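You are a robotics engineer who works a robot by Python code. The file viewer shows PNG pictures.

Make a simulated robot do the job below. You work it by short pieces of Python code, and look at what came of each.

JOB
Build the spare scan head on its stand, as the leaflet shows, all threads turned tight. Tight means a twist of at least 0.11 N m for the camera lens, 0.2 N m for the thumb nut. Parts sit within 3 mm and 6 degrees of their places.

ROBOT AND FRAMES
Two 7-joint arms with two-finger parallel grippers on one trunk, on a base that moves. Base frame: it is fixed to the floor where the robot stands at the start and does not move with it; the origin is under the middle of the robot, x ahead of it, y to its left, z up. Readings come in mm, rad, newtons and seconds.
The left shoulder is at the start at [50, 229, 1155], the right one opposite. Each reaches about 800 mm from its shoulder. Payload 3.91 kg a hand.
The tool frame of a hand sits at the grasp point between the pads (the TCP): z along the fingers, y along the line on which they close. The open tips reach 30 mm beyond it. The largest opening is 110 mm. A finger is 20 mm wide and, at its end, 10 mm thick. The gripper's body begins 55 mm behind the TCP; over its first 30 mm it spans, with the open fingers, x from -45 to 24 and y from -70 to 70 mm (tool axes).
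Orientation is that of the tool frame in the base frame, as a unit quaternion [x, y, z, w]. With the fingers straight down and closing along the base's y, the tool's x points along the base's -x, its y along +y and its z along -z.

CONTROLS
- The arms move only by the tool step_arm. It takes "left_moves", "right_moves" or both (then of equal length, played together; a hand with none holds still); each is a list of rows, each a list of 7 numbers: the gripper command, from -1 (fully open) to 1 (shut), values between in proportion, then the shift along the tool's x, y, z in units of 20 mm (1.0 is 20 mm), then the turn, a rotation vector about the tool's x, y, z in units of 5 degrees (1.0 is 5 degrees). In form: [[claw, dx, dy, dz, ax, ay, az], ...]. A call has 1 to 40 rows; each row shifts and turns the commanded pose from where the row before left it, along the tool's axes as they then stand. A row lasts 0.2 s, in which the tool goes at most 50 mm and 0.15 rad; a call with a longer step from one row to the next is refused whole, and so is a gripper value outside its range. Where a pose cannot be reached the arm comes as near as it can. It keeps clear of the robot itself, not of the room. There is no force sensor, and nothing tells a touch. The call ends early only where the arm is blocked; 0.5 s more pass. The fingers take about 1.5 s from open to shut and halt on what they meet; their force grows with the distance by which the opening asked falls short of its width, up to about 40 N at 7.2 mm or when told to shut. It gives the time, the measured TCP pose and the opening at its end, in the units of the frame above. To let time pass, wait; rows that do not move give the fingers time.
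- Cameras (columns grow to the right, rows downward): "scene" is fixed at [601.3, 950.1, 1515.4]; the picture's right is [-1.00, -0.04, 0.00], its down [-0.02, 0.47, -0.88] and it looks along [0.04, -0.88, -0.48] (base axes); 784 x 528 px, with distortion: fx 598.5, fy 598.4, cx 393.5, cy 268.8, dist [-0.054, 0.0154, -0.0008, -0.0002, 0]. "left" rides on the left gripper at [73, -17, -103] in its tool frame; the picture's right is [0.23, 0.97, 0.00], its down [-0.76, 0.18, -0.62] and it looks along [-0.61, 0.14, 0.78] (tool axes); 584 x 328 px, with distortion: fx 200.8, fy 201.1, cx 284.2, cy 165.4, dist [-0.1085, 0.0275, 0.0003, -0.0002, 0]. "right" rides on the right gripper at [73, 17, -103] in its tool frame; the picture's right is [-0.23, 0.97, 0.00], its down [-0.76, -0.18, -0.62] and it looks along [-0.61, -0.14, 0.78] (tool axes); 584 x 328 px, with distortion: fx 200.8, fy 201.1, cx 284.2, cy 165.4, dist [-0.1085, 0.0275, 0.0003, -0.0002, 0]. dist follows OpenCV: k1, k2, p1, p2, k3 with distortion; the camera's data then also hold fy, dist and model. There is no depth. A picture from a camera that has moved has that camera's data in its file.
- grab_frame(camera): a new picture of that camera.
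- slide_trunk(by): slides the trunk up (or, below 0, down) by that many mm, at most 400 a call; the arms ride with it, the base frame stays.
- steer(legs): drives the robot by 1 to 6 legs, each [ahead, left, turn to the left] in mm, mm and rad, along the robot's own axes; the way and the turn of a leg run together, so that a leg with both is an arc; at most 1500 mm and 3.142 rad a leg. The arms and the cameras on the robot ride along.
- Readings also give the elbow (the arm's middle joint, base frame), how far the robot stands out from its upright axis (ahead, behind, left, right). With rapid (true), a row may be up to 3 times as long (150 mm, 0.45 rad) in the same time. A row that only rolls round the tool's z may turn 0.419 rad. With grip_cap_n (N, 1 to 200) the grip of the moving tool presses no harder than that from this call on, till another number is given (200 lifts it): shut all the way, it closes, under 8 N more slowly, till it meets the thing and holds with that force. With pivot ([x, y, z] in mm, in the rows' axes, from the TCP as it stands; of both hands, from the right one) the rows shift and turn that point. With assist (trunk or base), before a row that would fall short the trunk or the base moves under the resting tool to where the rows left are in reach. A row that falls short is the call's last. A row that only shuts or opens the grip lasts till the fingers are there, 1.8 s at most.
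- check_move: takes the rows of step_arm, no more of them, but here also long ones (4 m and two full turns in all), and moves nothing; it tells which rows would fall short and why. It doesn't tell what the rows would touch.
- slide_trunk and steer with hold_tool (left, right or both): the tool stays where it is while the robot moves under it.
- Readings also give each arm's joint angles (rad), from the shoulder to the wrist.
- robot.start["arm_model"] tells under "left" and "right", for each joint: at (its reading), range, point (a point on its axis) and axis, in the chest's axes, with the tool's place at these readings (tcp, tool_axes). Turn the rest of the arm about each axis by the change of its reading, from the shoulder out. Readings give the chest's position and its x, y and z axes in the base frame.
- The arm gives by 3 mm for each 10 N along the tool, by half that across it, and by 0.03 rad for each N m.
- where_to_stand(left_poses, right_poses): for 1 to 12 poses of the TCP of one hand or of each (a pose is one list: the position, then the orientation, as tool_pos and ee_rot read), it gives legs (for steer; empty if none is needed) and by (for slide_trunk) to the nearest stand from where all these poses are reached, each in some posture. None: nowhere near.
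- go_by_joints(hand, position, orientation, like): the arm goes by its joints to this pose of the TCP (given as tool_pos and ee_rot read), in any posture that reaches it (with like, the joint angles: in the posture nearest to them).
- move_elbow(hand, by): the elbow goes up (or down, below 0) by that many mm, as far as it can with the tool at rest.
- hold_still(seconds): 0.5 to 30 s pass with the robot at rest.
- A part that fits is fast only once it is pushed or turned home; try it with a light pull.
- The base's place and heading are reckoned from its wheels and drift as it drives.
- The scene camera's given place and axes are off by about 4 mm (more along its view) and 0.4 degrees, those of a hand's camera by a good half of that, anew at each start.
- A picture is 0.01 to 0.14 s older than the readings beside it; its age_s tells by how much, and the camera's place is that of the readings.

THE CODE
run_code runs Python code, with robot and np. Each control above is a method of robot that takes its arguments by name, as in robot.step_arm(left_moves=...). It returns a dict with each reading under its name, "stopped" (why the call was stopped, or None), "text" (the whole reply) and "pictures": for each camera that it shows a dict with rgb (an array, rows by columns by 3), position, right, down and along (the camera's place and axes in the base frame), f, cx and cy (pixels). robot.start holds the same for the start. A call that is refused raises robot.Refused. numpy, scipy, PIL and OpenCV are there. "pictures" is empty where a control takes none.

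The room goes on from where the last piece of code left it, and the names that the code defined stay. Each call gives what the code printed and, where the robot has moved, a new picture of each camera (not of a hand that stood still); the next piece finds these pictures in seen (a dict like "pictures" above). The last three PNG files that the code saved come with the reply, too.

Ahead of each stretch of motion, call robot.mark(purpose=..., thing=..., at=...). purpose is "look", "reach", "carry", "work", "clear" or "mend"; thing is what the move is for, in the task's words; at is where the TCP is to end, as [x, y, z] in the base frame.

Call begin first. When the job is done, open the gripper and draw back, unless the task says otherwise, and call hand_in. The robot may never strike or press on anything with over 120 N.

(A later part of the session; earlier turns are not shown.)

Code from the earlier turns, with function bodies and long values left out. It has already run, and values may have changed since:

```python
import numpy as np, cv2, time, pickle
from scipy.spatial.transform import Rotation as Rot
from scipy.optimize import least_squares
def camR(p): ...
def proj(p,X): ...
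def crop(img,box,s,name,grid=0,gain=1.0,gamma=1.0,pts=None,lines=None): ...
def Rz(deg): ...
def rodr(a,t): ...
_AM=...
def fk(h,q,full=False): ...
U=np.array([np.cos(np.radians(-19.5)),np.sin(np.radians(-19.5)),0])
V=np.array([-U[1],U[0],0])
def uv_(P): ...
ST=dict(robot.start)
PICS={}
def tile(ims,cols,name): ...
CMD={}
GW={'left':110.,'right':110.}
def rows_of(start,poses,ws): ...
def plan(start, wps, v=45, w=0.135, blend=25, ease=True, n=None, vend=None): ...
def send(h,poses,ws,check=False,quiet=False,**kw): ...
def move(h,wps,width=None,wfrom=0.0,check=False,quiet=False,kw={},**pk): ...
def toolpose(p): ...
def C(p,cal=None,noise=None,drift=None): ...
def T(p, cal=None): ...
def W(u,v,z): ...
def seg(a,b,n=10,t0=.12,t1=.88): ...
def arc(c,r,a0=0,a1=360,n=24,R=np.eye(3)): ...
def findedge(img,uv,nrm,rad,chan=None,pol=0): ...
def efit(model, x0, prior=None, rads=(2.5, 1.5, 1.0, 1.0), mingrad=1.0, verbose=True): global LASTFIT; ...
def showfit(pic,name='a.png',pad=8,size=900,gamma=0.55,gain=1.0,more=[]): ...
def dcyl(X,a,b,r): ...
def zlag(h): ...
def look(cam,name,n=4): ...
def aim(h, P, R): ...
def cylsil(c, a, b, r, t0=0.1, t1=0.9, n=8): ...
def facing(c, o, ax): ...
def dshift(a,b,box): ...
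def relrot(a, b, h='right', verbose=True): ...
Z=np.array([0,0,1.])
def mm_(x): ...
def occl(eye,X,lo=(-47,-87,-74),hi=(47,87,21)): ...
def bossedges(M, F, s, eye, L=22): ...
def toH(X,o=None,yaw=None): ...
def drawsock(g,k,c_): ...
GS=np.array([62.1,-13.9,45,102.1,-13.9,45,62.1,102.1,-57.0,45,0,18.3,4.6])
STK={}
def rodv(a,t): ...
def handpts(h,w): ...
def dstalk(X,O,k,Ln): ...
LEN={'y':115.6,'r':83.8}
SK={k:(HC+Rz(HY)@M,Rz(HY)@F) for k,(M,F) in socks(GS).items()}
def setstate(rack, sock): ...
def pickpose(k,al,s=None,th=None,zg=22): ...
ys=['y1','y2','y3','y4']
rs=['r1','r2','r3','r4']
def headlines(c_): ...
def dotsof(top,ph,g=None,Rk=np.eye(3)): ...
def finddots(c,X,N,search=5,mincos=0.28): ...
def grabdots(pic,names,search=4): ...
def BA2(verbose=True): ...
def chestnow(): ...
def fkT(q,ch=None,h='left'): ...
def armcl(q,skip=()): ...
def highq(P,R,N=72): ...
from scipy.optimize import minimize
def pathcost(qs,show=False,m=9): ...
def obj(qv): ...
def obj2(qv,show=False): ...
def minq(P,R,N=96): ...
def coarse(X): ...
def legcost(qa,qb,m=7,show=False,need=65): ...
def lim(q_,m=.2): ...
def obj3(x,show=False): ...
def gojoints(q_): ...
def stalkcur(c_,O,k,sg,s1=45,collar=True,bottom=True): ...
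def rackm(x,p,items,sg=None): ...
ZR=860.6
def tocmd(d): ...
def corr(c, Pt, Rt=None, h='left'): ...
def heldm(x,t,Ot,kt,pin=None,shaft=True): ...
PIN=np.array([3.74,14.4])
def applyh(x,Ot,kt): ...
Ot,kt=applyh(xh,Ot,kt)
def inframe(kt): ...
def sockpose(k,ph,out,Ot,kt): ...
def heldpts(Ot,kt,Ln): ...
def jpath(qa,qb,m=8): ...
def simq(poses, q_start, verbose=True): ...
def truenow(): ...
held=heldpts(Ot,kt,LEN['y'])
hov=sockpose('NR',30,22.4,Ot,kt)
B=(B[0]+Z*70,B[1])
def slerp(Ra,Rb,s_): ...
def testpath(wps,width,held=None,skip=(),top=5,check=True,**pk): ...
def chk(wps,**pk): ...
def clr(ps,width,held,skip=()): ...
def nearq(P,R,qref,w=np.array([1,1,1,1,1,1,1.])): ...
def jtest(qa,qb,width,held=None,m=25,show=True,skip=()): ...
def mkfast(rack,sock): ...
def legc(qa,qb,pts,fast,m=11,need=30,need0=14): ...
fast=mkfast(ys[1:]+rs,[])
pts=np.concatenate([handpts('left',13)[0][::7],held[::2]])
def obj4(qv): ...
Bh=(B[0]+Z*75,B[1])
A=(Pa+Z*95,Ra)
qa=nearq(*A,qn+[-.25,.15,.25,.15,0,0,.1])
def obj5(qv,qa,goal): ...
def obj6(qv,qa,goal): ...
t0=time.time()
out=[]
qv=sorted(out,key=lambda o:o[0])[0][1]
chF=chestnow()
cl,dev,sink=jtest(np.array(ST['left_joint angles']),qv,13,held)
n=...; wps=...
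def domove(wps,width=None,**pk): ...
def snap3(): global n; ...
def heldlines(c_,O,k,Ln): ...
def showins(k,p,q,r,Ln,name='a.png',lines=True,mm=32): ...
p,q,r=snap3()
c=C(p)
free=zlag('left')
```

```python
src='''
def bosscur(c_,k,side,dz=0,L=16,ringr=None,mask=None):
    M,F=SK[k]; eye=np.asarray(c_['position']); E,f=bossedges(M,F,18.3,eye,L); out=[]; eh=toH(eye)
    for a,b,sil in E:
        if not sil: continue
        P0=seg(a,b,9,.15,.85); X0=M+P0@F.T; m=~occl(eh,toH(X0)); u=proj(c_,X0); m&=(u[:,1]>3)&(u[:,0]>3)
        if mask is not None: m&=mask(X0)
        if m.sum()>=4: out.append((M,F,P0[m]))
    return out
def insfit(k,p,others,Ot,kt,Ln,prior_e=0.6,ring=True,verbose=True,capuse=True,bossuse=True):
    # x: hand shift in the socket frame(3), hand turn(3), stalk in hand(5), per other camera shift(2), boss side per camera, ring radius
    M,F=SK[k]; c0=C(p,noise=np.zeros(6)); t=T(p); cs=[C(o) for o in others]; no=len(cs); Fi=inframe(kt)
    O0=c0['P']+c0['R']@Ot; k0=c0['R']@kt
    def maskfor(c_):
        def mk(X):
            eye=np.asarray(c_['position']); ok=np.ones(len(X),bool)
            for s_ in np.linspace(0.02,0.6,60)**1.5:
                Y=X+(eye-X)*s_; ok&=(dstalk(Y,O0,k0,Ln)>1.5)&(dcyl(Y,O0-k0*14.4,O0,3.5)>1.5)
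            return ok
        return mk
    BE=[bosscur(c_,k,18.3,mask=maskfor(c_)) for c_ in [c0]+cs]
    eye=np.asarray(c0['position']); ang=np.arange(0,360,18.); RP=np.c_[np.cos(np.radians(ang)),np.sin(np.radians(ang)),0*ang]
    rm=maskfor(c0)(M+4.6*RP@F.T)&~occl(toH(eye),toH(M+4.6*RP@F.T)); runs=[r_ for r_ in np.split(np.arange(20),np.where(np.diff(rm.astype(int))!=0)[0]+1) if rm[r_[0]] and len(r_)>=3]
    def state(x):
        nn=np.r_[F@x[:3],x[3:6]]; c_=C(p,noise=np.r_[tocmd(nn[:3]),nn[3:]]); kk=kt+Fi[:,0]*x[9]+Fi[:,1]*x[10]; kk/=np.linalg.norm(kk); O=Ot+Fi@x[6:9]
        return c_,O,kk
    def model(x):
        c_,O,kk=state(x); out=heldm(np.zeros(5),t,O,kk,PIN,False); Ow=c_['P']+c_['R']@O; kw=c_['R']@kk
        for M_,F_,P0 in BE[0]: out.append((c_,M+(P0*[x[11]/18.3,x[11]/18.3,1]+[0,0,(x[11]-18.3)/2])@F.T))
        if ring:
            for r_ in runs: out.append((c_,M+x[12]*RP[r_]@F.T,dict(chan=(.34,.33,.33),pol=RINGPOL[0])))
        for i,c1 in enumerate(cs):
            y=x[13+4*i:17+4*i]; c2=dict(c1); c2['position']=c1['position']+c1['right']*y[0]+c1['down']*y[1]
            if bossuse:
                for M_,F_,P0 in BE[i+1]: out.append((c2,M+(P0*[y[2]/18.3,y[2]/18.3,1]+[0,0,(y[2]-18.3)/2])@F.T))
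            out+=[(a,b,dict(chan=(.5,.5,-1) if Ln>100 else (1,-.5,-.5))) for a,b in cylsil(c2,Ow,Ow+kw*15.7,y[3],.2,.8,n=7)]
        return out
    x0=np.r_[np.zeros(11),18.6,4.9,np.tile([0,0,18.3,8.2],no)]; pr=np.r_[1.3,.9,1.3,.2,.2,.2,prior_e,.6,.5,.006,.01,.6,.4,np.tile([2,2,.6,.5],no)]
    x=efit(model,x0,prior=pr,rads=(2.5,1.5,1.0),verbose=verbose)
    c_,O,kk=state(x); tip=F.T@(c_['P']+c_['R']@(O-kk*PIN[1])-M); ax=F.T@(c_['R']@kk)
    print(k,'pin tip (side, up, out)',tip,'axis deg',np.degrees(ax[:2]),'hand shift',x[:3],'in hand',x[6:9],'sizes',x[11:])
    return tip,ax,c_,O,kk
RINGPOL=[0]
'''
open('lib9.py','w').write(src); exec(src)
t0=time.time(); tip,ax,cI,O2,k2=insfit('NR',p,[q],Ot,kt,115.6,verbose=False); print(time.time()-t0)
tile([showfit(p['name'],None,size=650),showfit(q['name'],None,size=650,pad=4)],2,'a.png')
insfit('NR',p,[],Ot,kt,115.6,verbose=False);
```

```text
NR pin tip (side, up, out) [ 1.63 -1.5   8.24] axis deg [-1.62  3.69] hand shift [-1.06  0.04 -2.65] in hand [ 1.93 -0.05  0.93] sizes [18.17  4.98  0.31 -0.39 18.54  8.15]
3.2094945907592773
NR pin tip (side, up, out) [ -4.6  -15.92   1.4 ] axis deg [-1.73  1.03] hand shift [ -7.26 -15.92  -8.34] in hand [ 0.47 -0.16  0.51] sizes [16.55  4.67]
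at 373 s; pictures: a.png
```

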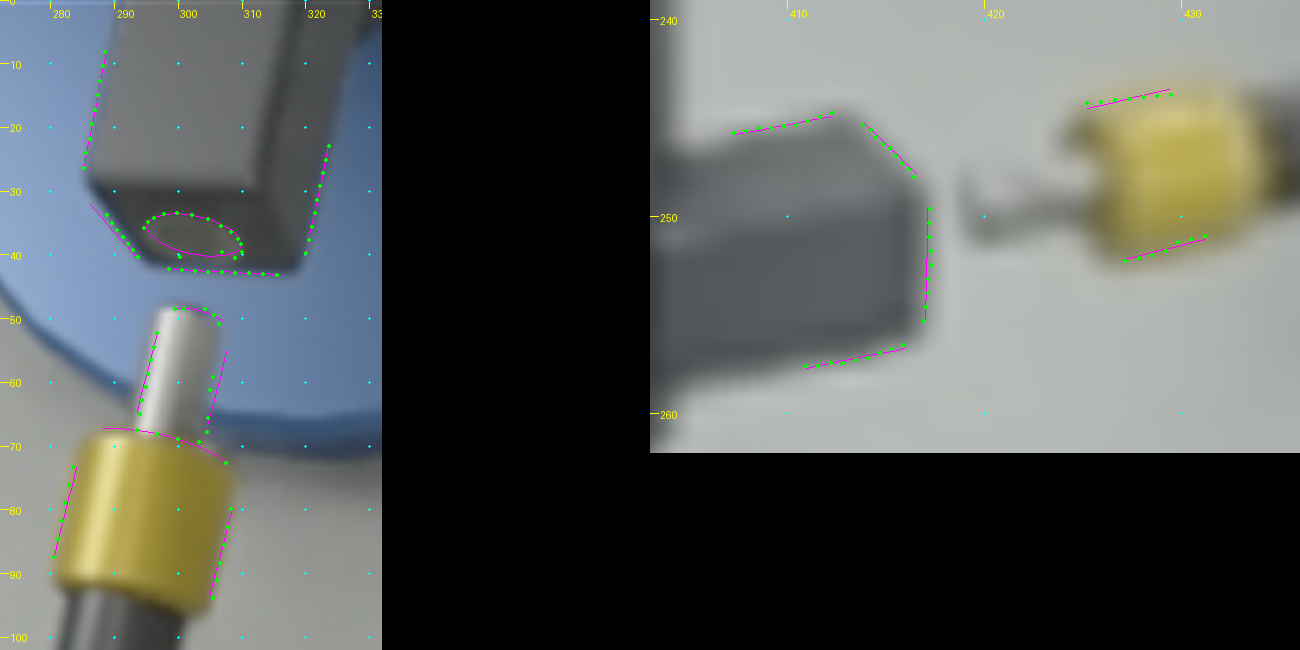

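```python
src='''
def efit2(model,x0,prior,rads=(2.5,1.5,1.0),mingrad=1.0,sig=0.15,extra=None):
    # as efit, but each curve counts as about two measurements and the priors stay quadratic
    x=np.array(x0,float); x0=x.copy(); prior=np.array(prior,float)
    for rad in rads:
        meas=[]
        for it in model(x):
            c,X=it[0],it[1]; o=it[2] if len(it)>2 else {}
            uv=proj(c,X); t=np.gradient(uv,axis=0); t/=np.linalg.norm(t,axis=1,keepdims=True)+1e-9; nn=np.c_[t[:,1],-t[:,0]]
            d,m=findedge(np.asarray(c['rgb'],np.float32),uv,nn,rad,**o)
            w=(m>mingrad)*np.minimum(1,m/(3*mingrad))*np.sqrt(2.5/len(uv)); meas.append((uv+nn*d[:,None],nn,w))
        def f(x):
            r=[]
            for it,(q,nn,w) in zip(model(x),meas):
                e=((proj(it[0],it[1])-q)*nn).sum(1); r.append(np.sign(e)*.4*np.sqrt(np.log1p((e/.4)**2))*w/sig)
            return np.concatenate(r+[(x-x0)/prior]+([extra(x)] if extra else []))
        s=least_squares(f,x,max_nfev=12); x=s.x
    global LASTFIT,LASTCOV; LASTFIT=[(it[0]['name'],proj(it[0],it[1]),q[w>0]) for it,(q,nn,w) in zip(model(x),meas)]; LASTCOV=np.linalg.pinv(s.jac.T@s.jac)
    return x
def insfit(k,p,others,Ot,kt,Ln,ring=True,hp=(1.2,.9,1.2),pe=.7,cap=True):
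    M,F=SK[k]; c0=C(p,noise=np.zeros(6)); t=T(p); cs=[C(o) for o in others]; no=len(cs); Fi=inframe(kt)
    O0=c0['P']+c0['R']@Ot; k0=c0['R']@kt; tipt=Ot-kt*PIN[1]; rayt=tipt-t['position']; rayt/=np.linalg.norm(rayt)
    def maskfor(c_):
        def mk(X):
            eye=np.asarray(c_['position']); S=np.linspace(0.03,0.6,50)**1.5; Y=(X[:,None,:]+(eye-X)[:,None,:]*S[None,:,None]).reshape(-1,3)
            return ((dstalk(Y,O0,k0,Ln)>2)&(dcyl(Y,O0-k0*14.4,O0,3.5)>2)).reshape(len(X),-1).all(1)
        return mk
    BE=[bosscur(c_,k,18.3,mask=maskfor(c_)) for c_ in [c0]+cs]
    eye=np.asarray(c0['position']); ang=np.radians(np.arange(0,360,15.)); RP=np.c_[np.cos(ang),np.sin(ang),0*ang]
    rm=maskfor(c0)(M+4.6*RP@F.T)&~occl(toH(eye),toH(M+4.6*RP@F.T),(-46,-86,-74),(46,86,21.5)); runs=[np.arange(i,i+6) for i in range(0,24,6) if rm[i:i+6].all()]
    def state(x):
        c_=C(p,noise=np.r_[tocmd(F@x[:3]),x[3:6]]); kk=kt+Fi[:,0]*x[7]+Fi[:,1]*x[8]; kk/=np.linalg.norm(kk)
        return c_,tipt+rayt*x[6]+kk*PIN[1],kk
    def model(x):
        c_,O,kk=state(x); out=[]; Ow=c_['P']+c_['R']@O; kw=c_['R']@kk
        for M_,F_,P0 in BE[0]: out.append((c_,M+(P0*[x[9]/18.3,x[9]/18.3,1]+[0,0,(x[9]-18.3)/2])@F.T))
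        if ring:
            for r_ in runs: out.append((c_,M+x[10]*RP[r_]@F.T,dict(chan=(.34,.33,.33),pol=-1 if RINGPOL[0] else 0)))
        for i,c1 in enumerate(cs):
            y=x[11+4*i:15+4*i]; c2=dict(c1); c2['position']=c1['position']+c1['right']*y[0]+c1['down']*y[1]
            for M_,F_,P0 in BE[i+1]: out.append((c2,M+(P0*[y[2]/18.3,y[2]/18.3,1]+[0,0,(y[2]-18.3)/2])@F.T))
            out+=[(a,b,dict(chan=(.5,.5,-1) if Ln>100 else (1,-.5,-.5))) for a,b in cylsil(c2,Ow,Ow+kw*15.7,y[3],.2,.8,n=7)]
        return out
    x0=np.r_[np.zeros(9),18.5,4.9,np.tile([0,0,18.4,8.2],no)]; pr=np.r_[hp,.2,.2,.2,pe,.006,.006,.5,.3,np.tile([2,2,.5,.4],no)]
    x=efit2(model,x0,pr)
    def tipof(x):
        c_,O,kk=state(x); return F.T@(c_['P']+c_['R']@(O-kk*PIN[1])-M)
    J=np.array([(tipof(x+1e-3*e)-tipof(x))/1e-3 for e in np.eye(len(x))]).T; c_,O,kk=state(x); tip=tipof(x); ax=F.T@(c_['R']@kk)
    print(k,'pin tip (side, up, out)',tip,'+-',np.sqrt(np.diag(J@LASTCOV@J.T)),'axis deg',np.degrees(ax[:2]),'hand shift',x[:3],'depth',x[6].round(2),'sizes',x[9:])
    return tip,ax,c_,O,kk
'''
open('lib9.py','a').write(src); exec(src)
print(dshift('L120','L122',(282,66,306,98)))
insfit('NR',p,[],Ot,kt,115.6); insfit('NR',p,[],Ot,kt,115.6,ring=False)
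tip,ax,cI,O2,k2=insfit('NR',p,[q],Ot,kt,115.6)
tile([showfit(p['name'],None,size=650),showfit(q['name'],None,size=650,pad=4)],2,'a.png')
```

```text
(array([-3.29, 22.18], dtype=float32), 0.4929)
NR pin tip (side, up, out) [ 0.73 -1.46  7.82] +- [0.43 0.98 0.44] axis deg [0.23 0.25] hand shift [-0.76 -1.1  -1.51] depth 0.0 sizes [17.74  5.12]
NR pin tip (side, up, out) [ 1.5  -0.25  9.49] +- [0.44 1.   0.51] axis deg [-0.03  0.04] hand shift [-0.34 -0.14  0.25] depth 0.0 sizes [18.81  4.9 ]
NR pin tip (side, up, out) [ 1.25 -0.32  8.31] +- [0.12 0.23 0.12] axis deg [0.23 0.24] hand shift [-0.4  -0.35 -1.14] depth -0.38 sizes [17.71  5.17  0.3  -0.38 18.52  8.16]
at 373 s; pictures: a.png
```

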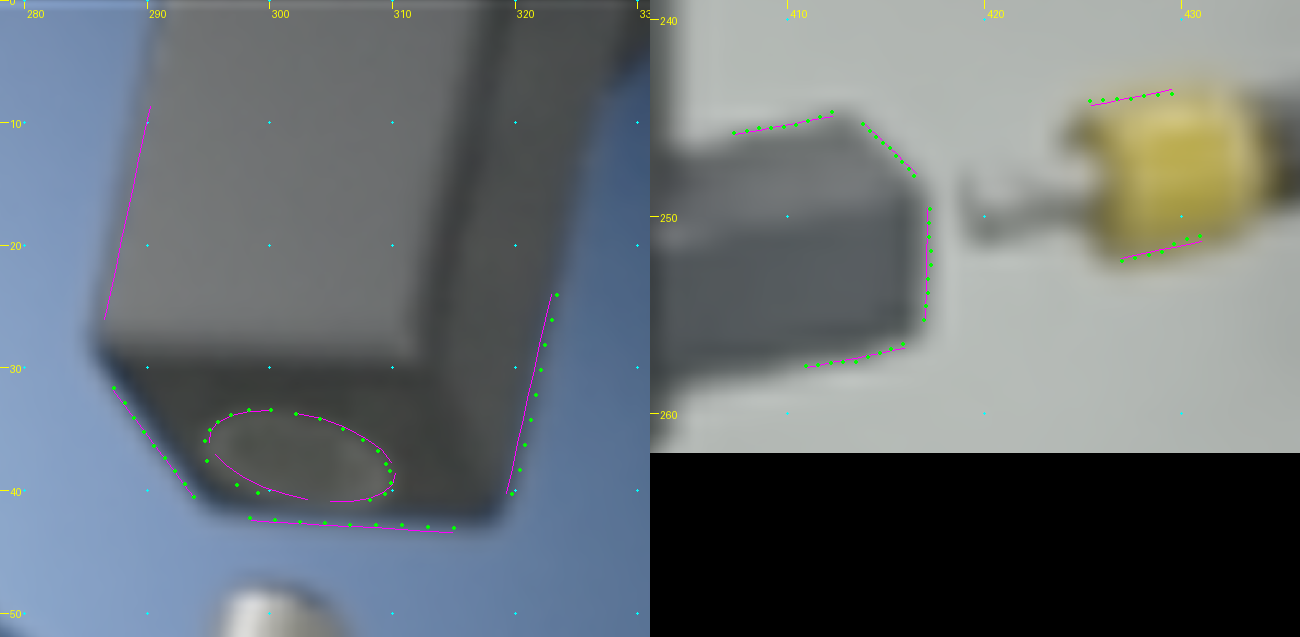

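```python
def sockd(k,v): return tocmd(SK[k][1]@np.array(v,float))
def socklag(k): return SK[k][1].T@(zlag('left')-free)
K='NR'; base=CMD['left']; dl=np.array([-1.35,0.3,0])
robot.mark(purpose='work',thing='long marker stalk',at=[float(x) for x in base[0]+sockd(K,dl+[0,0,-23.4])])
ps=[(base[0]+sockd(K,dl*a+[0,0,-z]),base[1]) for a,z in((.7,2),(1,5),(1,7.5),(1,9.5),(1,11),(1,12.5))]
send('left',ps,[0]*len(ps),quiet=True); print('lag',socklag(K))
p,q,r=snap3(); c=C(p); print(n,'pin tip',SK[K][1].T@(c['P']+c['R']@(Ot-kt*14.4)-SK[K][0]))
tile(showins(K,p,q,r,115.6,None,False)[:2],2,'a.png')
```

```text
lag [-0.9   1.04  3.54]
123 pin tip [-1.34  0.09  0.27]
at 374 s; pictures: scene, left, a.png
```

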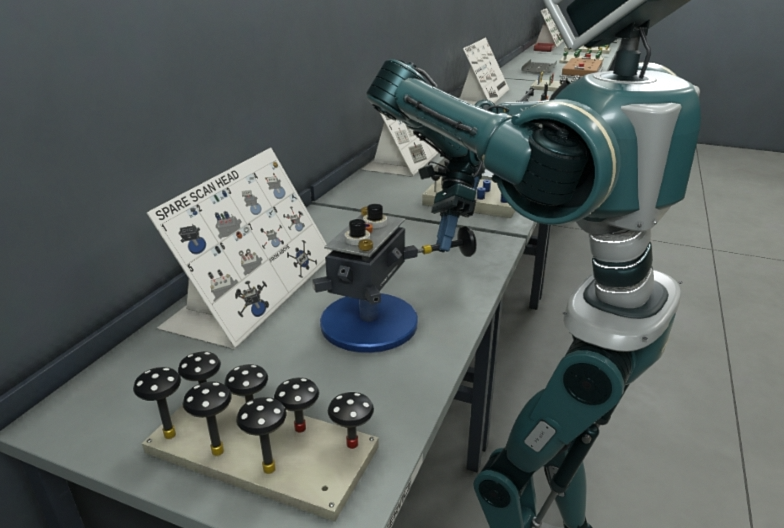

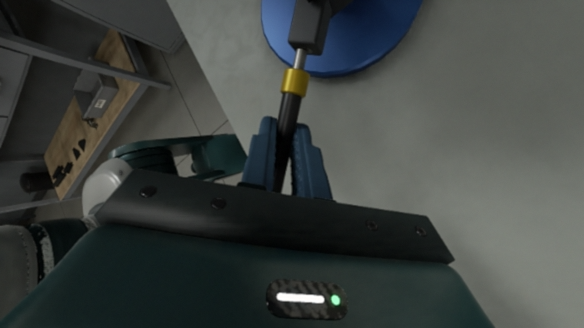

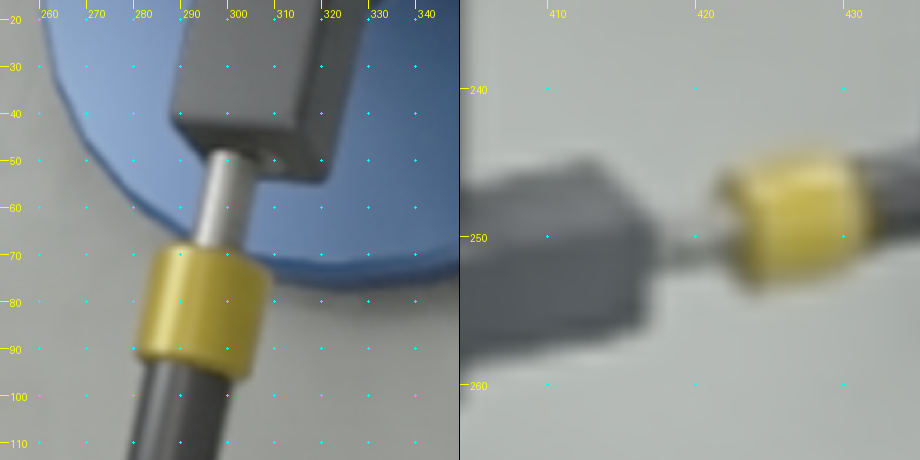

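```python
for nm in('L122','L123'):
    P_,R_=toolpose(PICS[nm]); print(nm,SK[K][1].T@(P_-base[0]),np.degrees(Rot.from_matrix(base[1].T@R_).as_rotvec()),PICS[nm]['q'])
tip,ax,cI,O2,k2=insfit(K,p,[q],Ot,kt,115.6)
tile([showfit(p['name'],None,size=650,pad=14),showfit(q['name'],None,size=650,pad=4)],2,'a.png')
print(relrot('L122','L123','left'))
```

```text
L122 [ 1.74 -0.06  1.28] [-0.12 -0.07  0.03] [1.817, -0.082, -2.154, 1.712, -1.164, 1.613, 2.512]
L123 [-0.76  0.83 -7.97] [-0.08 -0.67 -0.02] [1.826, -0.051, -2.161, 1.733, -1.169, 1.602, 2.501]
NR pin tip (side, up, out) [-1.86 -0.17  1.12] +- [0.11 0.23 0.13] axis deg [0.5  0.68] hand shift [-0.41 -0.49  0.69] depth -0.35 sizes [18.69  3.87  0.22 -0.39 18.51  8.11]
L122 L123 turn(deg, tool) [-0.01 -0.41  0.03] shift [ 0.88  0.07 -1.13] n 136
[-0.01 -0.41  0.03  0.88  0.07 -1.13]
at 374 s; pictures: a.png
```

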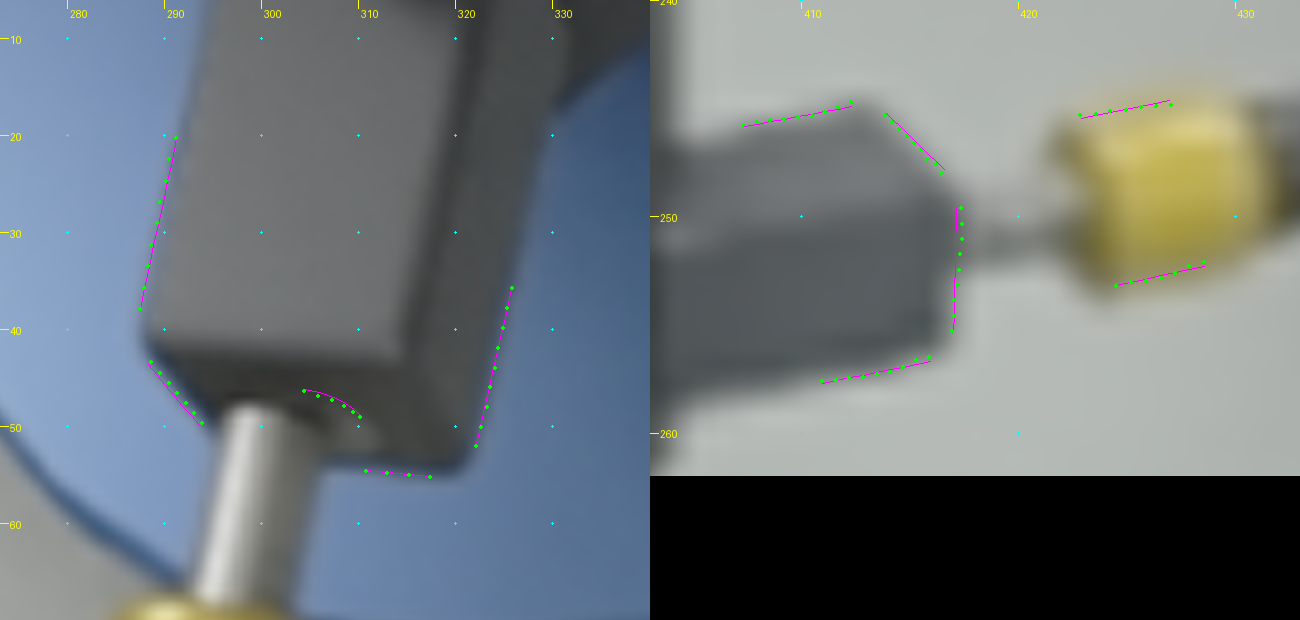

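```python
robot.mark(purpose='mend',thing='long marker stalk',at=[float(x) for x in base[0]+sockd(K,[0.5,0.5,-23.4])])
b2=CMD['left']; ps=[(b2[0]+sockd(K,v),b2[1]) for v in([0.3,0,2.5],[1.2,0.1,2.5],[1.9,0.15,2.3])]
send('left',ps,[0]*len(ps),quiet=True); print('lag',socklag(K))
p,q,r=snap3(); c=C(p); print(n,'pin tip',SK[K][1].T@(c['P']+c['R']@(Ot-kt*14.4)-SK[K][0]))
tip,ax,cI,O2,k2=insfit(K,p,[q],Ot,kt,115.6,ring=False)
tile([showfit(p['name'],None,size=650,pad=14),showfit(q['name'],None,size=650,pad=4)],2,'a.png')
```

```text
lag [-1.23  0.79 -2.44]
124 pin tip [-0.04  0.34 -2.91]
NR pin tip (side, up, out) [ 0.12  0.19 -1.57] +- [0.11 0.23 0.15] axis deg [-0.07  0.03] hand shift [ 0.17 -0.25  1.28] depth -0.14 sizes [18.81  4.9   0.21 -0.39 18.51  8.11]
at 375 s; pictures: scene, left, a.png
```

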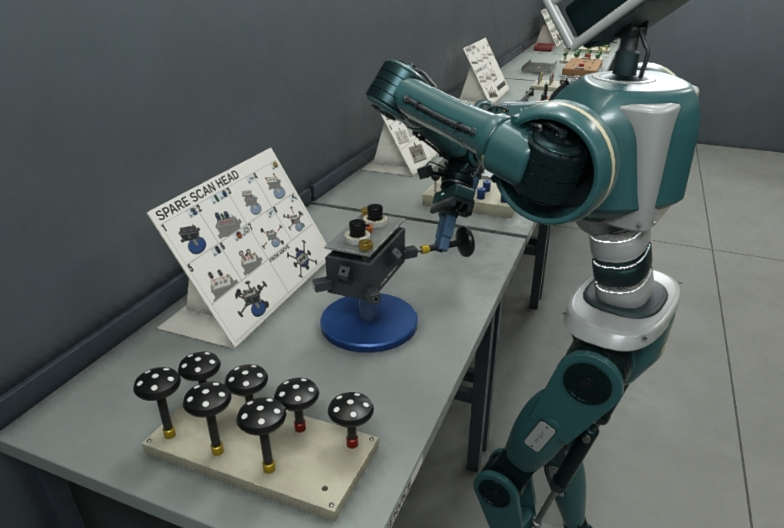

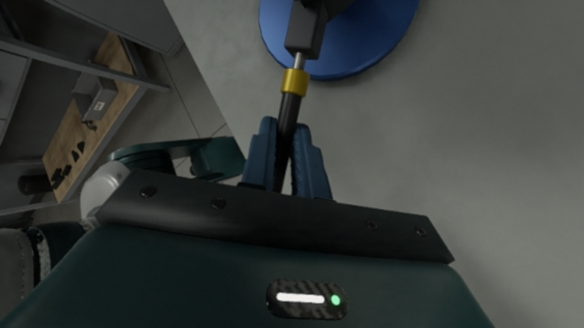

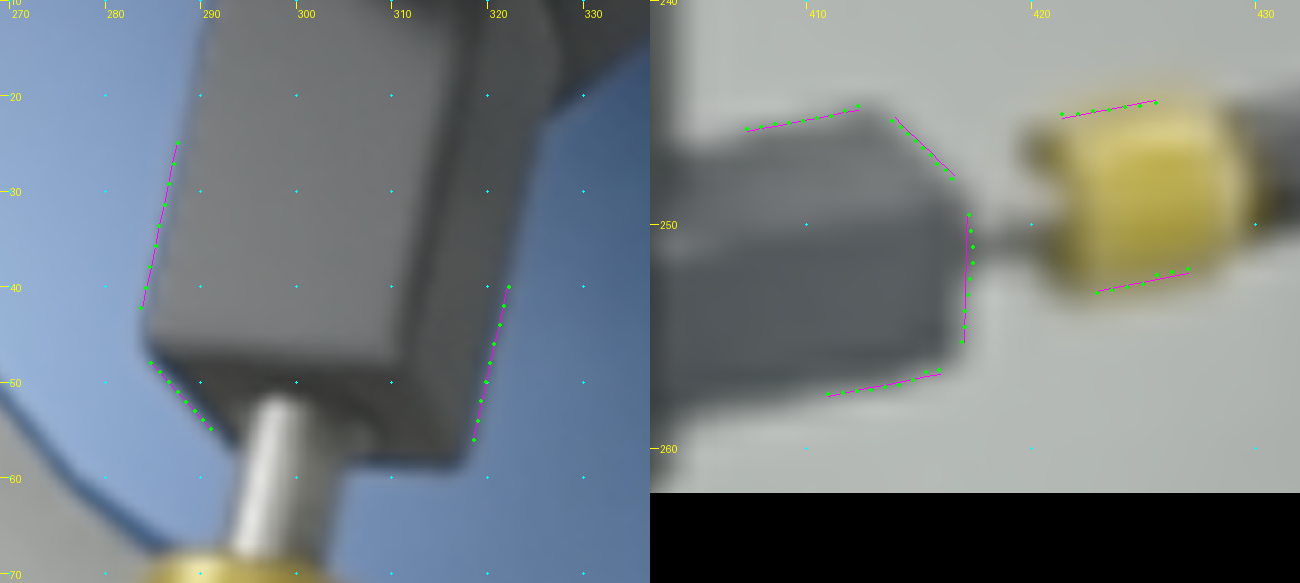

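```python
free=zlag('left'); b2=CMD['left']
robot.mark(purpose='work',thing='long marker stalk',at=[float(x) for x in b2[0]+sockd(K,[0,0,-12])])
ps=[(b2[0]+sockd(K,[0,0,-z]),b2[1]) for z in(2,5,8,11,13.5,15.5)]
send('left',ps,[0]*len(ps),quiet=True); print('lag',socklag(K))
p,q,r=snap3(); c=C(p); print(n,'shoulder',SK[K][1].T@(c['P']+c['R']@Ot-SK[K][0]))
tile(showins(K,p,q,r,115.6,None,False)[:2],2,'a.png')
```

```text
lag [ 0.2  -0.36  4.5 ]
125 shoulder [0.42 0.52 0.45]
at 376 s; pictures: scene, left, a.png
```

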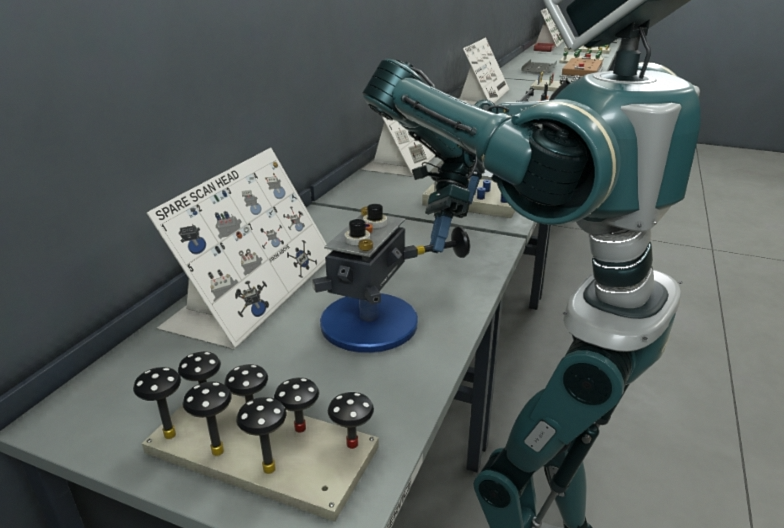

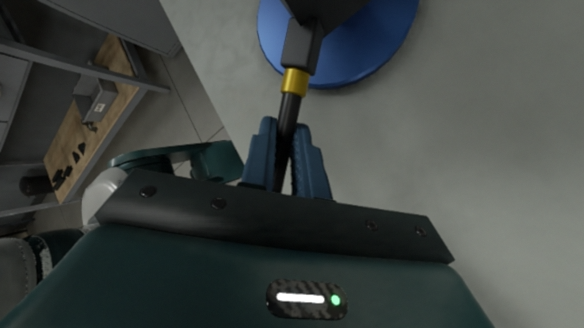

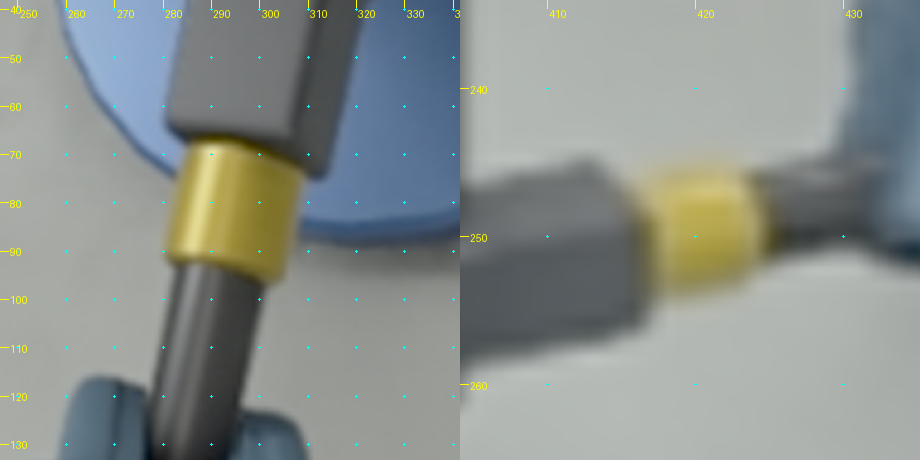

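```python
def pulltest(K,back,box=(276,35,325,72)):
    a=n; b2=CMD['left']; send('left',[(b2[0]+sockd(K,[0,0,back/2]),b2[1]),(b2[0]+sockd(K,[0,0,back]),b2[1])],[0,0],quiet=True)
    p,q,r=snap3(); c=C(p); print(n,'lag',socklag(K),'shoulder',SK[K][1].T@(c['P']+c['R']@Ot-SK[K][0]),'boss moved px',dshift(f'L{a}',f'L{n}',box)); return p,q,r
p,q,r=pulltest(K,6.0)
tile([crop(PICS[f'L{k}'],(265,35,330,115),7,None,gamma=.55) for k in(n-1,n)],2,'a.png')
```

```text
126 lag [-0.52 -0.25 -1.14] shoulder [0.4  0.5  0.45] boss moved px (array([0.02, 0.  ], dtype=float32), 0.9998)
at 377 s; pictures: scene, a.png
```

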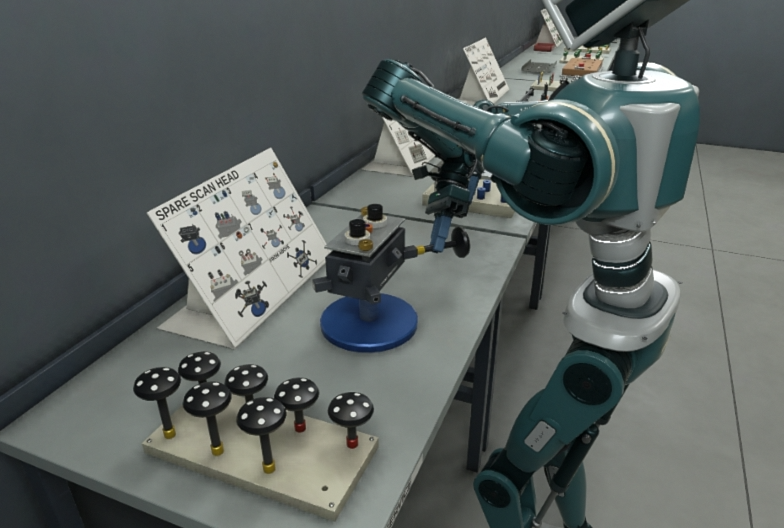

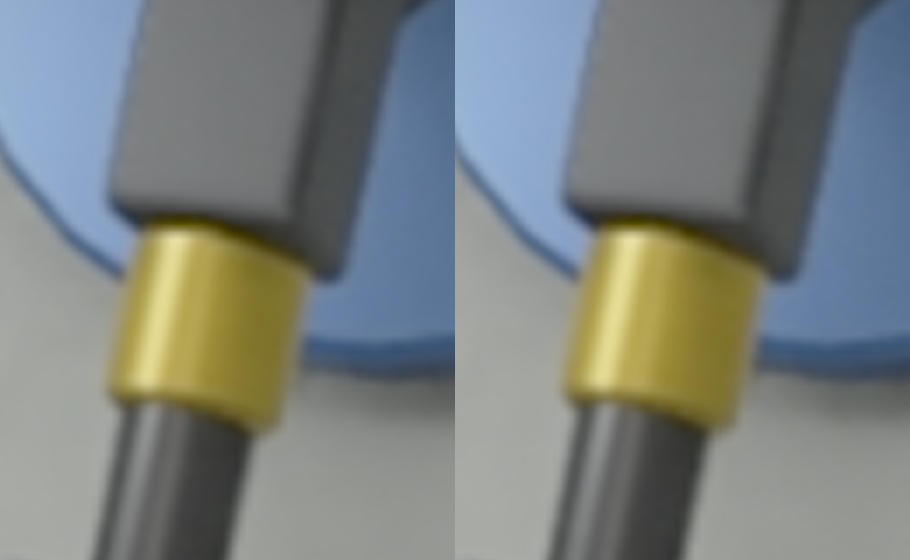

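```python
src='''
def blendR(Ra,Rb,turn=0):
    # swing of the tool's z plus a twist about it; turn adds whole turns to the twist
    za,zb=Ra[:,2],Rb[:,2]; ax=np.cross(za,zb); a=np.arctan2(np.linalg.norm(ax),za@zb); ax=ax/np.linalg.norm(ax)
    D=(rodr(ax,a)@Ra).T@Rb; tw=np.degrees(np.arctan2(D[1,0],D[0,0]))+360*turn
    return (lambda s,st=None: rodr(ax,a*s)@Ra@Rz(tw*(s if st is None else st))),tw
def route(a,vias,b,turn=0,s0=0.,s1=1.):
    # poses through the via points, turning evenly along the way
    f,tw=blendR(a[1],b[1],turn); P=np.array([a[0]]+list(vias)+[b[0]]); L=np.r_[0,np.cumsum(np.linalg.norm(np.diff(P,axis=0),axis=1))]; L/=L[-1]
    S=np.unique(np.r_[L[1:],np.linspace(0,1,int(abs(tw)/60)+2)[1:]])
    return [(np.array([np.interp(s,L,P[:,j]) for j in range(3)]),f(float(np.clip((s-s0)/(s1-s0),0,1)))) for s in S],tw
def coarsechk(wps):
    ps=[aim('left',*w) for w in wps]; r=robot.check_move(left_moves=rows_of(CMD['left'],ps,[GW['left']]*len(ps))); return r['text']
'''
open('lib9.py','a').write(src); exec(src)
setstate(ys[1:]+rs,['NR'])
Pa,Ra=truenow(); ret=(Pa-Ra[:,2]*70,Ra)
for al in(165,150):
    P1,R1=pickpose('y2',al); pre2=(P1-R1[:,2]*105+Z*50,R1); pre=(P1-R1[:,2]*55,R1)
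    rt,tw=route(ret,[W(610,60,1170),W(660,260,1180),W(600,500,1110)],pre2); wps=[ret]+rt+[pre]; print(al,'twist',tw)
    testpath(wps+[(P1,R1)],36,None,skip=('s_NR',),blend=25)
    Ot_,kt_=R1.T@(np.r_[STK['y2'][:2],ZR]-P1),R1.T@Z
    for ph in(-30,):
        hv=sockpose('FR',ph,22.4,Ot_,kt_); Bq=sockpose('FR',ph,45,Ot_,kt_); Bq=(Bq[0]+Z*80,Bq[1])
        for tn in(0,1,-1):
            r2,tw=route((P1+Z*100,R1),[W(700,450,1130),W(760,250,1190),W(780,70,1150)],Bq,tn)
            if abs(tw)<300: print('  FR',ph,'twist',round(tw),coarsechk(wps+[(P1,R1),(P1+Z*100,R1)]+r2+[hv])[:260],len(wps)+2)
```

```text
165 twist -151.581976411741
clearance: [('y2', (11.7, 28, 'tip')), ('r1', (18.1, 28, 'body')), ('rack', (26.3, 28, 'camera')), ('r2', (29.4, 28, 'finger')), ('table', (35.5, 28, 'camera'))]
sim: least margin (-0.17, 21, 2) arm clearance (83, 'r1', 27) min |q6| 1.24 end [ 2.7   2.7  -1.93  1.42 -1.54  1.24  1.85]
28 rows: left hand would fall short: row 11, 12, 13, 14, 16 (row 11: joint 3, 7 at its end (1 is at the shoulder); short by 33.0 mm and 0.122 rad; another posture of the arm reaches the last pose; with assist the robot looks for a place from which the rows are in reach)
  FR -30 twist 48 left hand would fall short: row 4, 5, 6, 7, 8, 9, 10, 11, 12, 13, 14, 15 (row 4: joint 3, 7 at its end (1 is at the shoulder); short by 77.0 mm and 0.297 rad; another posture of the arm reaches the last pose; with assist the robot looks for a place from which  10
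150 twist -135.34383215339045
clearance: [('y2', (11.7, 26, 'tip')), ('r2', (31.3, 26, 'tip')), ('rack', (32.4, 26, 'camera')), ('table', (35.5, 26, 'camera')), ('r1', (39.6, 26, 'body'))]
sim: least margin (-0.03, 11, 1) arm clearance (88, 'r1', 25) min |q6| 1.35 end [ 2.79  2.54 -1.92  1.16 -1.51  1.52  1.64]
26 rows: left hand would fall short: row 13 (row 13: joint 4 at its end (1 is at the shoulder); short by 19.0 mm and 0.07 rad; another posture of the arm reaches the last pose; with assist the robot looks for a place from which the rows are in reach)
  FR -30 twist 31 left hand would fall short: row 12, 13, 14, 15 (row 12: joint 1, 7 at its end (1 is at the shoulder); short by 152.0 mm and 0.332 rad; another posture of the arm reaches the last pose; with assist the robot looks for a place from which the rows are in reach) 10
at 377 s; pictures: scene
```

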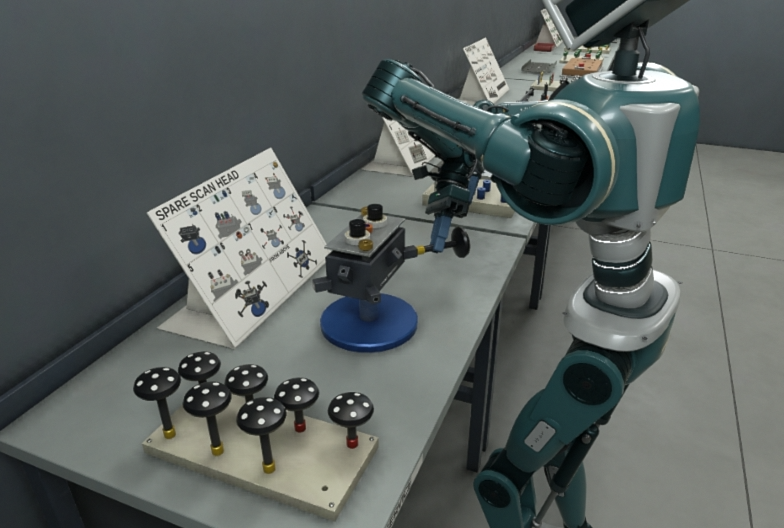

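```python
def track(poses,qs,Wt=np.ones(7),kn=0.0,qrest=None,klim=0.0,sub=4,start=None,h='left'):
    m=_AM[h]; q_=np.array(qs,float); lo,hi=m['rng'].T; out=[]; errs=[]; prev=fk(h,q_)
    for P,R in poses:
        Pc,Rc=chF[1].T@(P-chF[0]),chF[1].T@R; rv=Rot.from_matrix(prev[1].T@Rc).as_rotvec(); an=np.linalg.norm(rv)
        for j in range(1,sub+1):
            Pt=prev[0]+(Pc-prev[0])*j/sub; Rt=prev[1]@rodr(rv/(an+1e-12),an*j/sub)
            for it in range(2):
                p_,r_,pts,axs=fk(h,q_,True); D=Rt@r_.T; e=np.r_[(Pt-p_)/200,0.5*np.array([D[2,1]-D[1,2],D[0,2]-D[2,0],D[1,0]-D[0,1]])]
                J=np.concatenate([np.cross(axs,p_-pts)/200,axs],1).T*Wt; Ji=J.T@np.linalg.inv(J@J.T+1e-4*np.eye(6)); g=np.zeros(7)
                if it==0:
                    if kn: g+=kn*((lo+hi)/2 if qrest is None else qrest)-kn*q_
                    if klim: g+=klim*(np.maximum(0,lo+.45-q_)-np.maximum(0,q_-hi+.45))
                dq=Ji@e+(np.eye(7)-Ji@J)@(g/Wt); q_=np.clip(q_+Wt*dq,lo,hi)
        prev=(Pc,Rc); out.append(q_.copy()); errs.append(np.linalg.norm(e))
    return np.array(out),np.array(errs)
def tp(nm): c_=C(nm); return c_['P'],c_['R']
R1a=pickpose('y1',165); case=[]
case.append((PICS['L116']['q'],plan(tp('L116'),[(R1a[0]-R1a[1][:,2]*105+Z*45,R1a[1]),tp('L117')],blend=20),PICS['L117']['q']))
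case.append((PICS['L117']['q'],plan(tp('L117'),[tp('L118')],v=22),PICS['L118']['q']))
case.append((PICS['L120']['q'],plan(tp('L120'),[(tp('L120')[0]+Z*95,tp('L120')[1])]),[0.79,2.31,-2.,1.73,0.78,0.93,0.66]))
Ra_=tp('L121')[1]; case.append((PICS['L121']['q'],plan(tp('L121'),[(W(680,130,1190),slerp(Ra_,hov[1],.55)),(B[0]+Z*40,slerp(Ra_,hov[1],.97)),sockpose('NR',30,42,Ot,kt),hov],blend=20),PICS['L122']['q']))
for kw in(dict(),dict(klim=.05),dict(klim=.2),dict(kn=.01),dict(kn=.01,klim=.1)):
    print(kw)
    for qs,ps,qe_ in case: print('   ',track(ps,qs,**kw)[0][-1]-qe_)
```

```text
{}
    [ 0.01  0.    0.   -0.01 -0.02 -0.    0.02]
    [ 0.   -0.01 -0.   -0.01 -0.01  0.01  0.01]
    [ 0.    0.01 -0.    0.01 -0.   -0.    0.01]
    [-0.27  0.14  0.27  0.   -0.25  0.3   0.09]
{'klim': 0.05}
    [-0.02 -0.02 -0.   -0.01  0.01  0.02  0.  ]
    [ 0.   -0.01 -0.   -0.01 -0.01  0.01  0.01]
    [-0.01  0.01 -0.    0.01  0.01  0.01  0.  ]
    [-0.19  0.1   0.18  0.   -0.18  0.21  0.07]
{'klim': 0.2}
    [-0.1  -0.07 -0.   -0.01  0.11  0.07 -0.04]
    [ 0.01 -0.01 -0.   -0.01 -0.01  0.01  0.01]
    [-0.04 -0.    0.    0.01  0.04  0.02 -0.02]
    [-0.01  0.01  0.01  0.   -0.01  0.01  0.01]
{'kn': 0.01}
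    [ 0.07  0.04  0.01 -0.01 -0.1  -0.04  0.06]
    [ 0.03  0.01 -0.   -0.01 -0.04 -0.01  0.03]
    [ 0.02  0.01 -0.    0.01 -0.02 -0.01  0.02]
    [-0.23  0.12  0.22  0.   -0.21  0.25  0.08]
{'kn': 0.01, 'klim': 0.1}
    [ 0.03  0.01  0.   -0.01 -0.04 -0.01  0.03]
    [ 0.03  0.01 -0.   -0.01 -0.04 -0.01  0.03]
    [-0.    0.01 -0.    0.01  0.01  0.    0.  ]
    [-0.07  0.04  0.06  0.   -0.06  0.07  0.03]
at 377 s; pictures: none, as the robot has not moved
```

```python
src='''
from math import comb
_mL=_AM['left']; _K=np.array([[[0,-a[2],a[1]],[a[2],0,-a[0]],[-a[1],a[0],0]] for a in _mL['ax']]); _K2=_K@_K
def fkb(Q):
    B=len(Q); R=np.broadcast_to(np.eye(3),(B,3,3)); t=np.zeros((B,3)); pts=np.empty((B,7,3)); axs=np.empty((B,7,3)); d=Q-_mL['at']; S=np.sin(d); Cc=1-np.cos(d)
    for i in range(7):
        pts[:,i]=R@_mL['pt'][i]+t; axs[:,i]=R@_mL['ax'][i]; R=R@(np.eye(3)+S[:,i,None,None]*_K[i]+Cc[:,i,None,None]*_K2[i]); t=pts[:,i]-R@_mL['pt'][i]
    return R@_mL['tcp']+t,R@_mL['R'],pts,axs
def trackb(P,R,q0,klim=.25):
    # P (B,N,3), R (B,N,3,3) in the true frame
    B,N=P.shape[:2]; Pc=(P-chF[0])@chF[1]; Rc=chF[1].T@R; Q=np.tile(np.array(q0,float),(B,1)); lo,hi=_mL['rng'].T; QQ=np.empty((B,N,7)); EE=np.empty((B,N)); PP=np.empty((B,N,7,3))
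    for j in range(N):
        for it in range(2):
            p_,r_,pts,axs=fkb(Q); D=Rc[:,j]@np.swapaxes(r_,1,2); e=np.concatenate([(Pc[:,j]-p_)/200,0.5*np.stack([D[:,2,1]-D[:,1,2],D[:,0,2]-D[:,2,0],D[:,1,0]-D[:,0,1]],1)],1)
            Jt=np.concatenate([np.cross(axs,p_[:,None]-pts)/200,axs],2); J=np.swapaxes(Jt,1,2)
            g=klim*(np.maximum(0,lo+.45-Q)-np.maximum(0,Q-hi+.45))*(it==0)
            Q=np.clip(Q+g+(Jt@np.linalg.solve(J@Jt+3e-4*np.eye(6),(e-(J@g[...,None])[...,0])[...,None]))[...,0],lo,hi)
        QQ[:,j]=Q; EE[:,j]=np.linalg.norm(e,axis=1); PP[:,j]=pts
    return QQ,EE,PP@chF[1].T+chF[0]
def bern(n,s): return np.stack([comb(n,i)*s**i*(1-s)**(n-i) for i in range(n+1)],1)
def mkfast(rack,sock):
    tops=np.array([uv_(STK[k]) for k in rack]).reshape(-1,3); S=[(uv_(SK[k][0]),uv_(SK[k][1][:,2]),LEN['y' if len(k)==2 else 'r']) for k in sock]; Mx=np.c_[U,V,Z].astype(np.float32)
    def bx(Y,c,hs):
        q=np.abs(Y-np.float32(c))-np.float32(hs); return np.sqrt((np.maximum(q,0)**2).sum(-1))+np.minimum(q.max(-1),0)
    def f(X):
        Y=X.astype(np.float32)@Mx; u,v,z=Y[...,0],Y[...,1],Y[...,2]
        d=np.minimum(bx(Y,(678,162,1000),(47,87,61)),bx(Y,(678,162,1060),(16,56,23))); d=np.minimum(d,bx(Y,(678,162,985),(68,108,36))+8)
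        d=np.minimum(d,bx(Y,(790,0,700),(330,680,140))); d=np.minimum(d,bx(Y,(682,548,850),(165,76,10.5))+6); d=np.minimum(d,bx(Y,(590,-330,1050),(100,100,130)))
        lf=(u-884)*-0.857+(z-843)*0.515; al=(u-884)*0.515+(z-843)*0.857
        d=np.minimum(d,np.sqrt(np.maximum(lf,0)**2+np.maximum(al-298,0)**2+np.maximum(np.abs(v-131)-212,0)**2))
        for t in tops:
            r=np.hypot(u-t[0],v-t[1]); zz=z-t[2]+12; d=np.minimum(d,np.minimum(np.hypot(np.maximum(r-33,0),np.maximum(np.abs(zz)-12,0)),np.hypot(np.maximum(r-8,0),np.maximum(zz,0))))
        for M,k,Ln in S:
            D=Y-np.float32(M); a=D@np.float32(k); r=np.sqrt(np.maximum((D*D).sum(-1)-a*a,0)); zz=a-Ln+12
            d=np.minimum(d,np.minimum(np.hypot(np.maximum(r-33,0),np.maximum(np.abs(zz)-12,0)),np.hypot(np.maximum(r-8,0),np.maximum(np.maximum(zz,-a),0))))
        return d
    return f
def cma(f,x0,sd,gens=70,lam=48,seed=0):
    rg=np.random.default_rng(seed); N=len(x0); mu=lam//3; w=np.log(mu+.5)-np.log(np.arange(1,mu+1)); w/=w.sum(); me=1/(w**2).sum(); m=np.zeros(N); Cm=np.eye(N); sg=1.; ps=np.zeros(N); pc=np.zeros(N)
    cs=(me+2)/(N+me+5); cc=(4+me/N)/(N+4+2*me/N); c1=2/((N+1.3)**2+me); cm=min(1-c1,2*(me-2+1/me)/((N+2)**2+me)); best=(1e18,None)
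    for g in range(gens):
        ev,Bv=np.linalg.eigh(Cm); Zs=rg.standard_normal((lam,N)); Y=(Zs*np.sqrt(ev))@Bv.T; X=x0+(m+sg*Y)*sd; F=f(X); i=np.argsort(F)[:mu]
        if F[i[0]]<best[0]: best=(F[i[0]],X[i[0]].copy())
        y=w@Y[i]; m=m+sg*y; ps=(1-cs)*ps+np.sqrt(cs*(2-cs)*me)*(Bv@(w@Zs[i])); pc=(1-cc)*pc+np.sqrt(cc*(2-cc)*me)*y
        Cm=(1-c1-cm)*Cm+c1*np.outer(pc,pc)+cm*(Y[i].T*w)@Y[i]; sg*=np.exp(cs/(1+cs)*(np.linalg.norm(ps)/np.sqrt(N)-1))
    return best
def transfer(head,tail,q0,pts,fast,turn=0,need=35,N=26,gens=70,vias=None,seed=0,q2max=1.4,verbose=True):
    # head: poses from the start on, tail: poses to the end; a smooth curve joins head[-1] to tail[0]
    a,b=head[-1],tail[0]; za,zb=a[1][:,2],b[1][:,2]; ax=np.cross(za,zb); an=np.arctan2(np.linalg.norm(ax),za@zb); ax/=np.linalg.norm(ax); tw=np.radians(blendR(a[1],b[1],turn)[1])
    s=np.linspace(0,1,N+1); Bn=bern(4,s); bump=4*s*(1-s); HP=np.array([x[0] for x in head[:-1]]).reshape(-1,3); HR=np.array([x[1] for x in head[:-1]]).reshape(-1,3,3); TP=np.array([x[0] for x in tail[1:]]).reshape(-1,3); TR=np.array([x[1] for x in tail[1:]]).reshape(-1,3,3); nh=len(HP)
    c0=float(fast(a[0]+pts@a[1].T).min()); c1=float(fast(b[0]+pts@b[1].T).min())
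    def curve(X):
        B=len(X); one=np.ones((B,1)); Cp=np.concatenate([np.tile(a[0],(B,1,1)),X[:,:9].reshape(B,3,3),np.tile(b[0],(B,1,1))],1); P=Bn@Cp
        sw=np.c_[0*one,X[:,9:12],one]@Bn.T; st=np.c_[0*one,X[:,12:15],one]@Bn.T; rv=(X[:,None,15:18]*bump[None,:,None]).reshape(-1,3)
        return P,Rot.from_rotvec(rv).as_matrix().reshape(B,N+1,3,3)@rodv(ax,sw*an)@a[1]@rodv(Z,st*tw)
    def cost(X,show=False):
        P,R=curve(X); B=len(X); Pa=np.concatenate([np.tile(HP,(B,1,1)),P,np.tile(TP,(B,1,1))],1); Ra=np.concatenate([np.tile(HR,(B,1,1,1)),R,np.tile(TR,(B,1,1,1))],1)
        Q,E,J=trackb(Pa,Ra,q0); dl=np.linalg.norm(np.diff(P,axis=1),axis=2); cum=np.c_[np.zeros(B),np.cumsum(dl,1)]; L=cum[:,-1]
        rot=np.arccos(np.clip(((R[:,1:]*R[:,:-1]).sum((2,3))-1)/2,-1,1)).sum(1); jl=np.linalg.norm(np.diff(Q,axis=1),axis=2); Mg=np.minimum(Q-_mL['rng'][:,0],_mL['rng'][:,1]-Q); Mg[...,3]=np.minimum(Mg[...,3]+.08,Q[...,3]-.25)
        cl=fast(P[:,:,None,:]+pts@np.swapaxes(R,2,3)).min(2); nd=np.minimum(need,np.minimum(c0-1+.35*cum,c1-1+.35*(L[:,None]-cum)))
        tt=np.array([0,.33,.66,1])[:,None]; A=J[:,:,3,None,:]*(1-tt)+J[:,:,5,None,:]*tt; ac=fast(A).min(2)-58
        Ac=(np.concatenate([A,Pa[:,:,None,:]],2)-chF[0])@chF[1]; sc=np.maximum(Ac[...,0]-205,Ac[...,1]-300).min(2)
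        pen=dict(mg=600*np.maximum(0,.27-Mg).sum((1,2)),err=3000*np.maximum(0,E-.03).sum(1),cl=8*np.maximum(0,nd-cl).sum(1),arm=4*np.maximum(0,45-ac).sum(1),self=3*np.maximum(0,-sc).sum(1),q2=400*np.maximum(0,Q[...,1]-q2max).sum(1),q6=400*np.maximum(0,.55-Q[...,5]).sum(1))
        if show:
            print('L',L[0].round(),'rot',np.degrees(rot[0]).round(),'twist',round(np.degrees(tw)),'joint path',jl.sum().round(1),'least margins',Mg[0].min(0),'q2 max',Q[0,:,1].max().round(2),'arm cl',ac.min().round(),{k:round(float(v[0])) for k,v in pen.items() if v[0]>.5}); print('   end q',Q[0,-1],'elbow',uv_(J[0,-1,3]).round(0),'path',uv_(P[0,::max(N//5,1)]).round(0).astype(int).tolist()); return Q[0]
        return L+70*rot+40*jl.sum(1)+100*(jl**2).sum(1)+sum(pen.values())
    if vias is None:
        vias=[a[0]+(b[0]-a[0])*f_+[0,0,z_] for f_,z_ in((.15,120),(.5,170),(.85,120))]
    x0=np.r_[np.ravel(vias),.25,.5,.75,.25,.5,.75,0,0,0]; F,x=cma(cost,x0,np.r_[[60.]*9,[.25]*6,[.2]*3],gens,seed=seed); P,R=curve(x[None])
    if verbose: print('cost',round(F),end=' ')
    Q=cost(x[None],True) if verbose else None
    return F,list(zip(P[0],R[0])),Q
def line(a,b,m): return [(a[0]+(b[0]-a[0])*s,slerp(a[1],b[1],s)) for s in np.linspace(0,1,m+1)]
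def hpts(w,held=None):
    P,lab=handpts('left',w); keep=[]
    for i in np.argsort(-np.linalg.norm(P-[0,0,-70],axis=1)):
        if all(np.linalg.norm(P[i]-P[j])>(14 if lab[i] in('tip',) else 30) for j in keep): keep.append(i)
    return P[keep] if held is None else np.concatenate([P[keep],held[::2]])
'''
open('lib10.py','w').write(src); exec(src)
chF=chestnow(); HP36=hpts(36); print(len(HP36))
qn=np.array(ST['left_joint angles']); now=truenow(); PL={}
for al in(165,150):
    t0=time.time(); P1,R1=pickpose('y2',al); pre=(P1-R1[:,2]*60,R1)
    PL[al]=transfer(line(now,(now[0]-now[1][:,2]*45,now[1]),2),line(pre,(P1,R1),2)+[(P1+Z*40,R1),(P1+Z*80,R1)],qn,HP36,mkfast(ys[1:]+rs,['NR'])); print(time.time()-t0)
```

```text
70
cost 3927 L 1084.0 rot 228.0 twist -152 joint path 6.3 least margins [0.89 0.32 0.36 0.56 1.67 0.32 0.52] q2 max 2.06 arm cl 34.0 {'err': 513, 'cl': 184, 'arm': 42, 'q2': 1419}
   end q [ 0.79  2.06 -1.91  1.6   0.9   0.8   0.64] elbow [ 321.  526. 1327.] path [[583, -17, 1022], [697, 7, 1139], [743, 76, 1171], [831, 212, 1181], [891, 400, 1155], [678, 583, 1003]]
17.35161828994751
cost 3244 L 1031.0 rot 186.0 twist -135 joint path 5.8 least margins [0.9  0.32 0.33 0.3  1.6  0.3  0.52] q2 max 1.96 arm cl 34.0 {'err': 248, 'cl': 280, 'arm': 42, 'q2': 1054}
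   end q [ 0.79  1.96 -1.91  1.35  0.63  1.06  0.79] elbow [ 344.  532. 1308.] path [[583, -17, 1022], [699, 18, 1121], [793, 126, 1154], [851, 292, 1157], [827, 475, 1122], [642, 614, 990]]
17.661598205566406
at 377 s; pictures: none, as the robot has not moved
```

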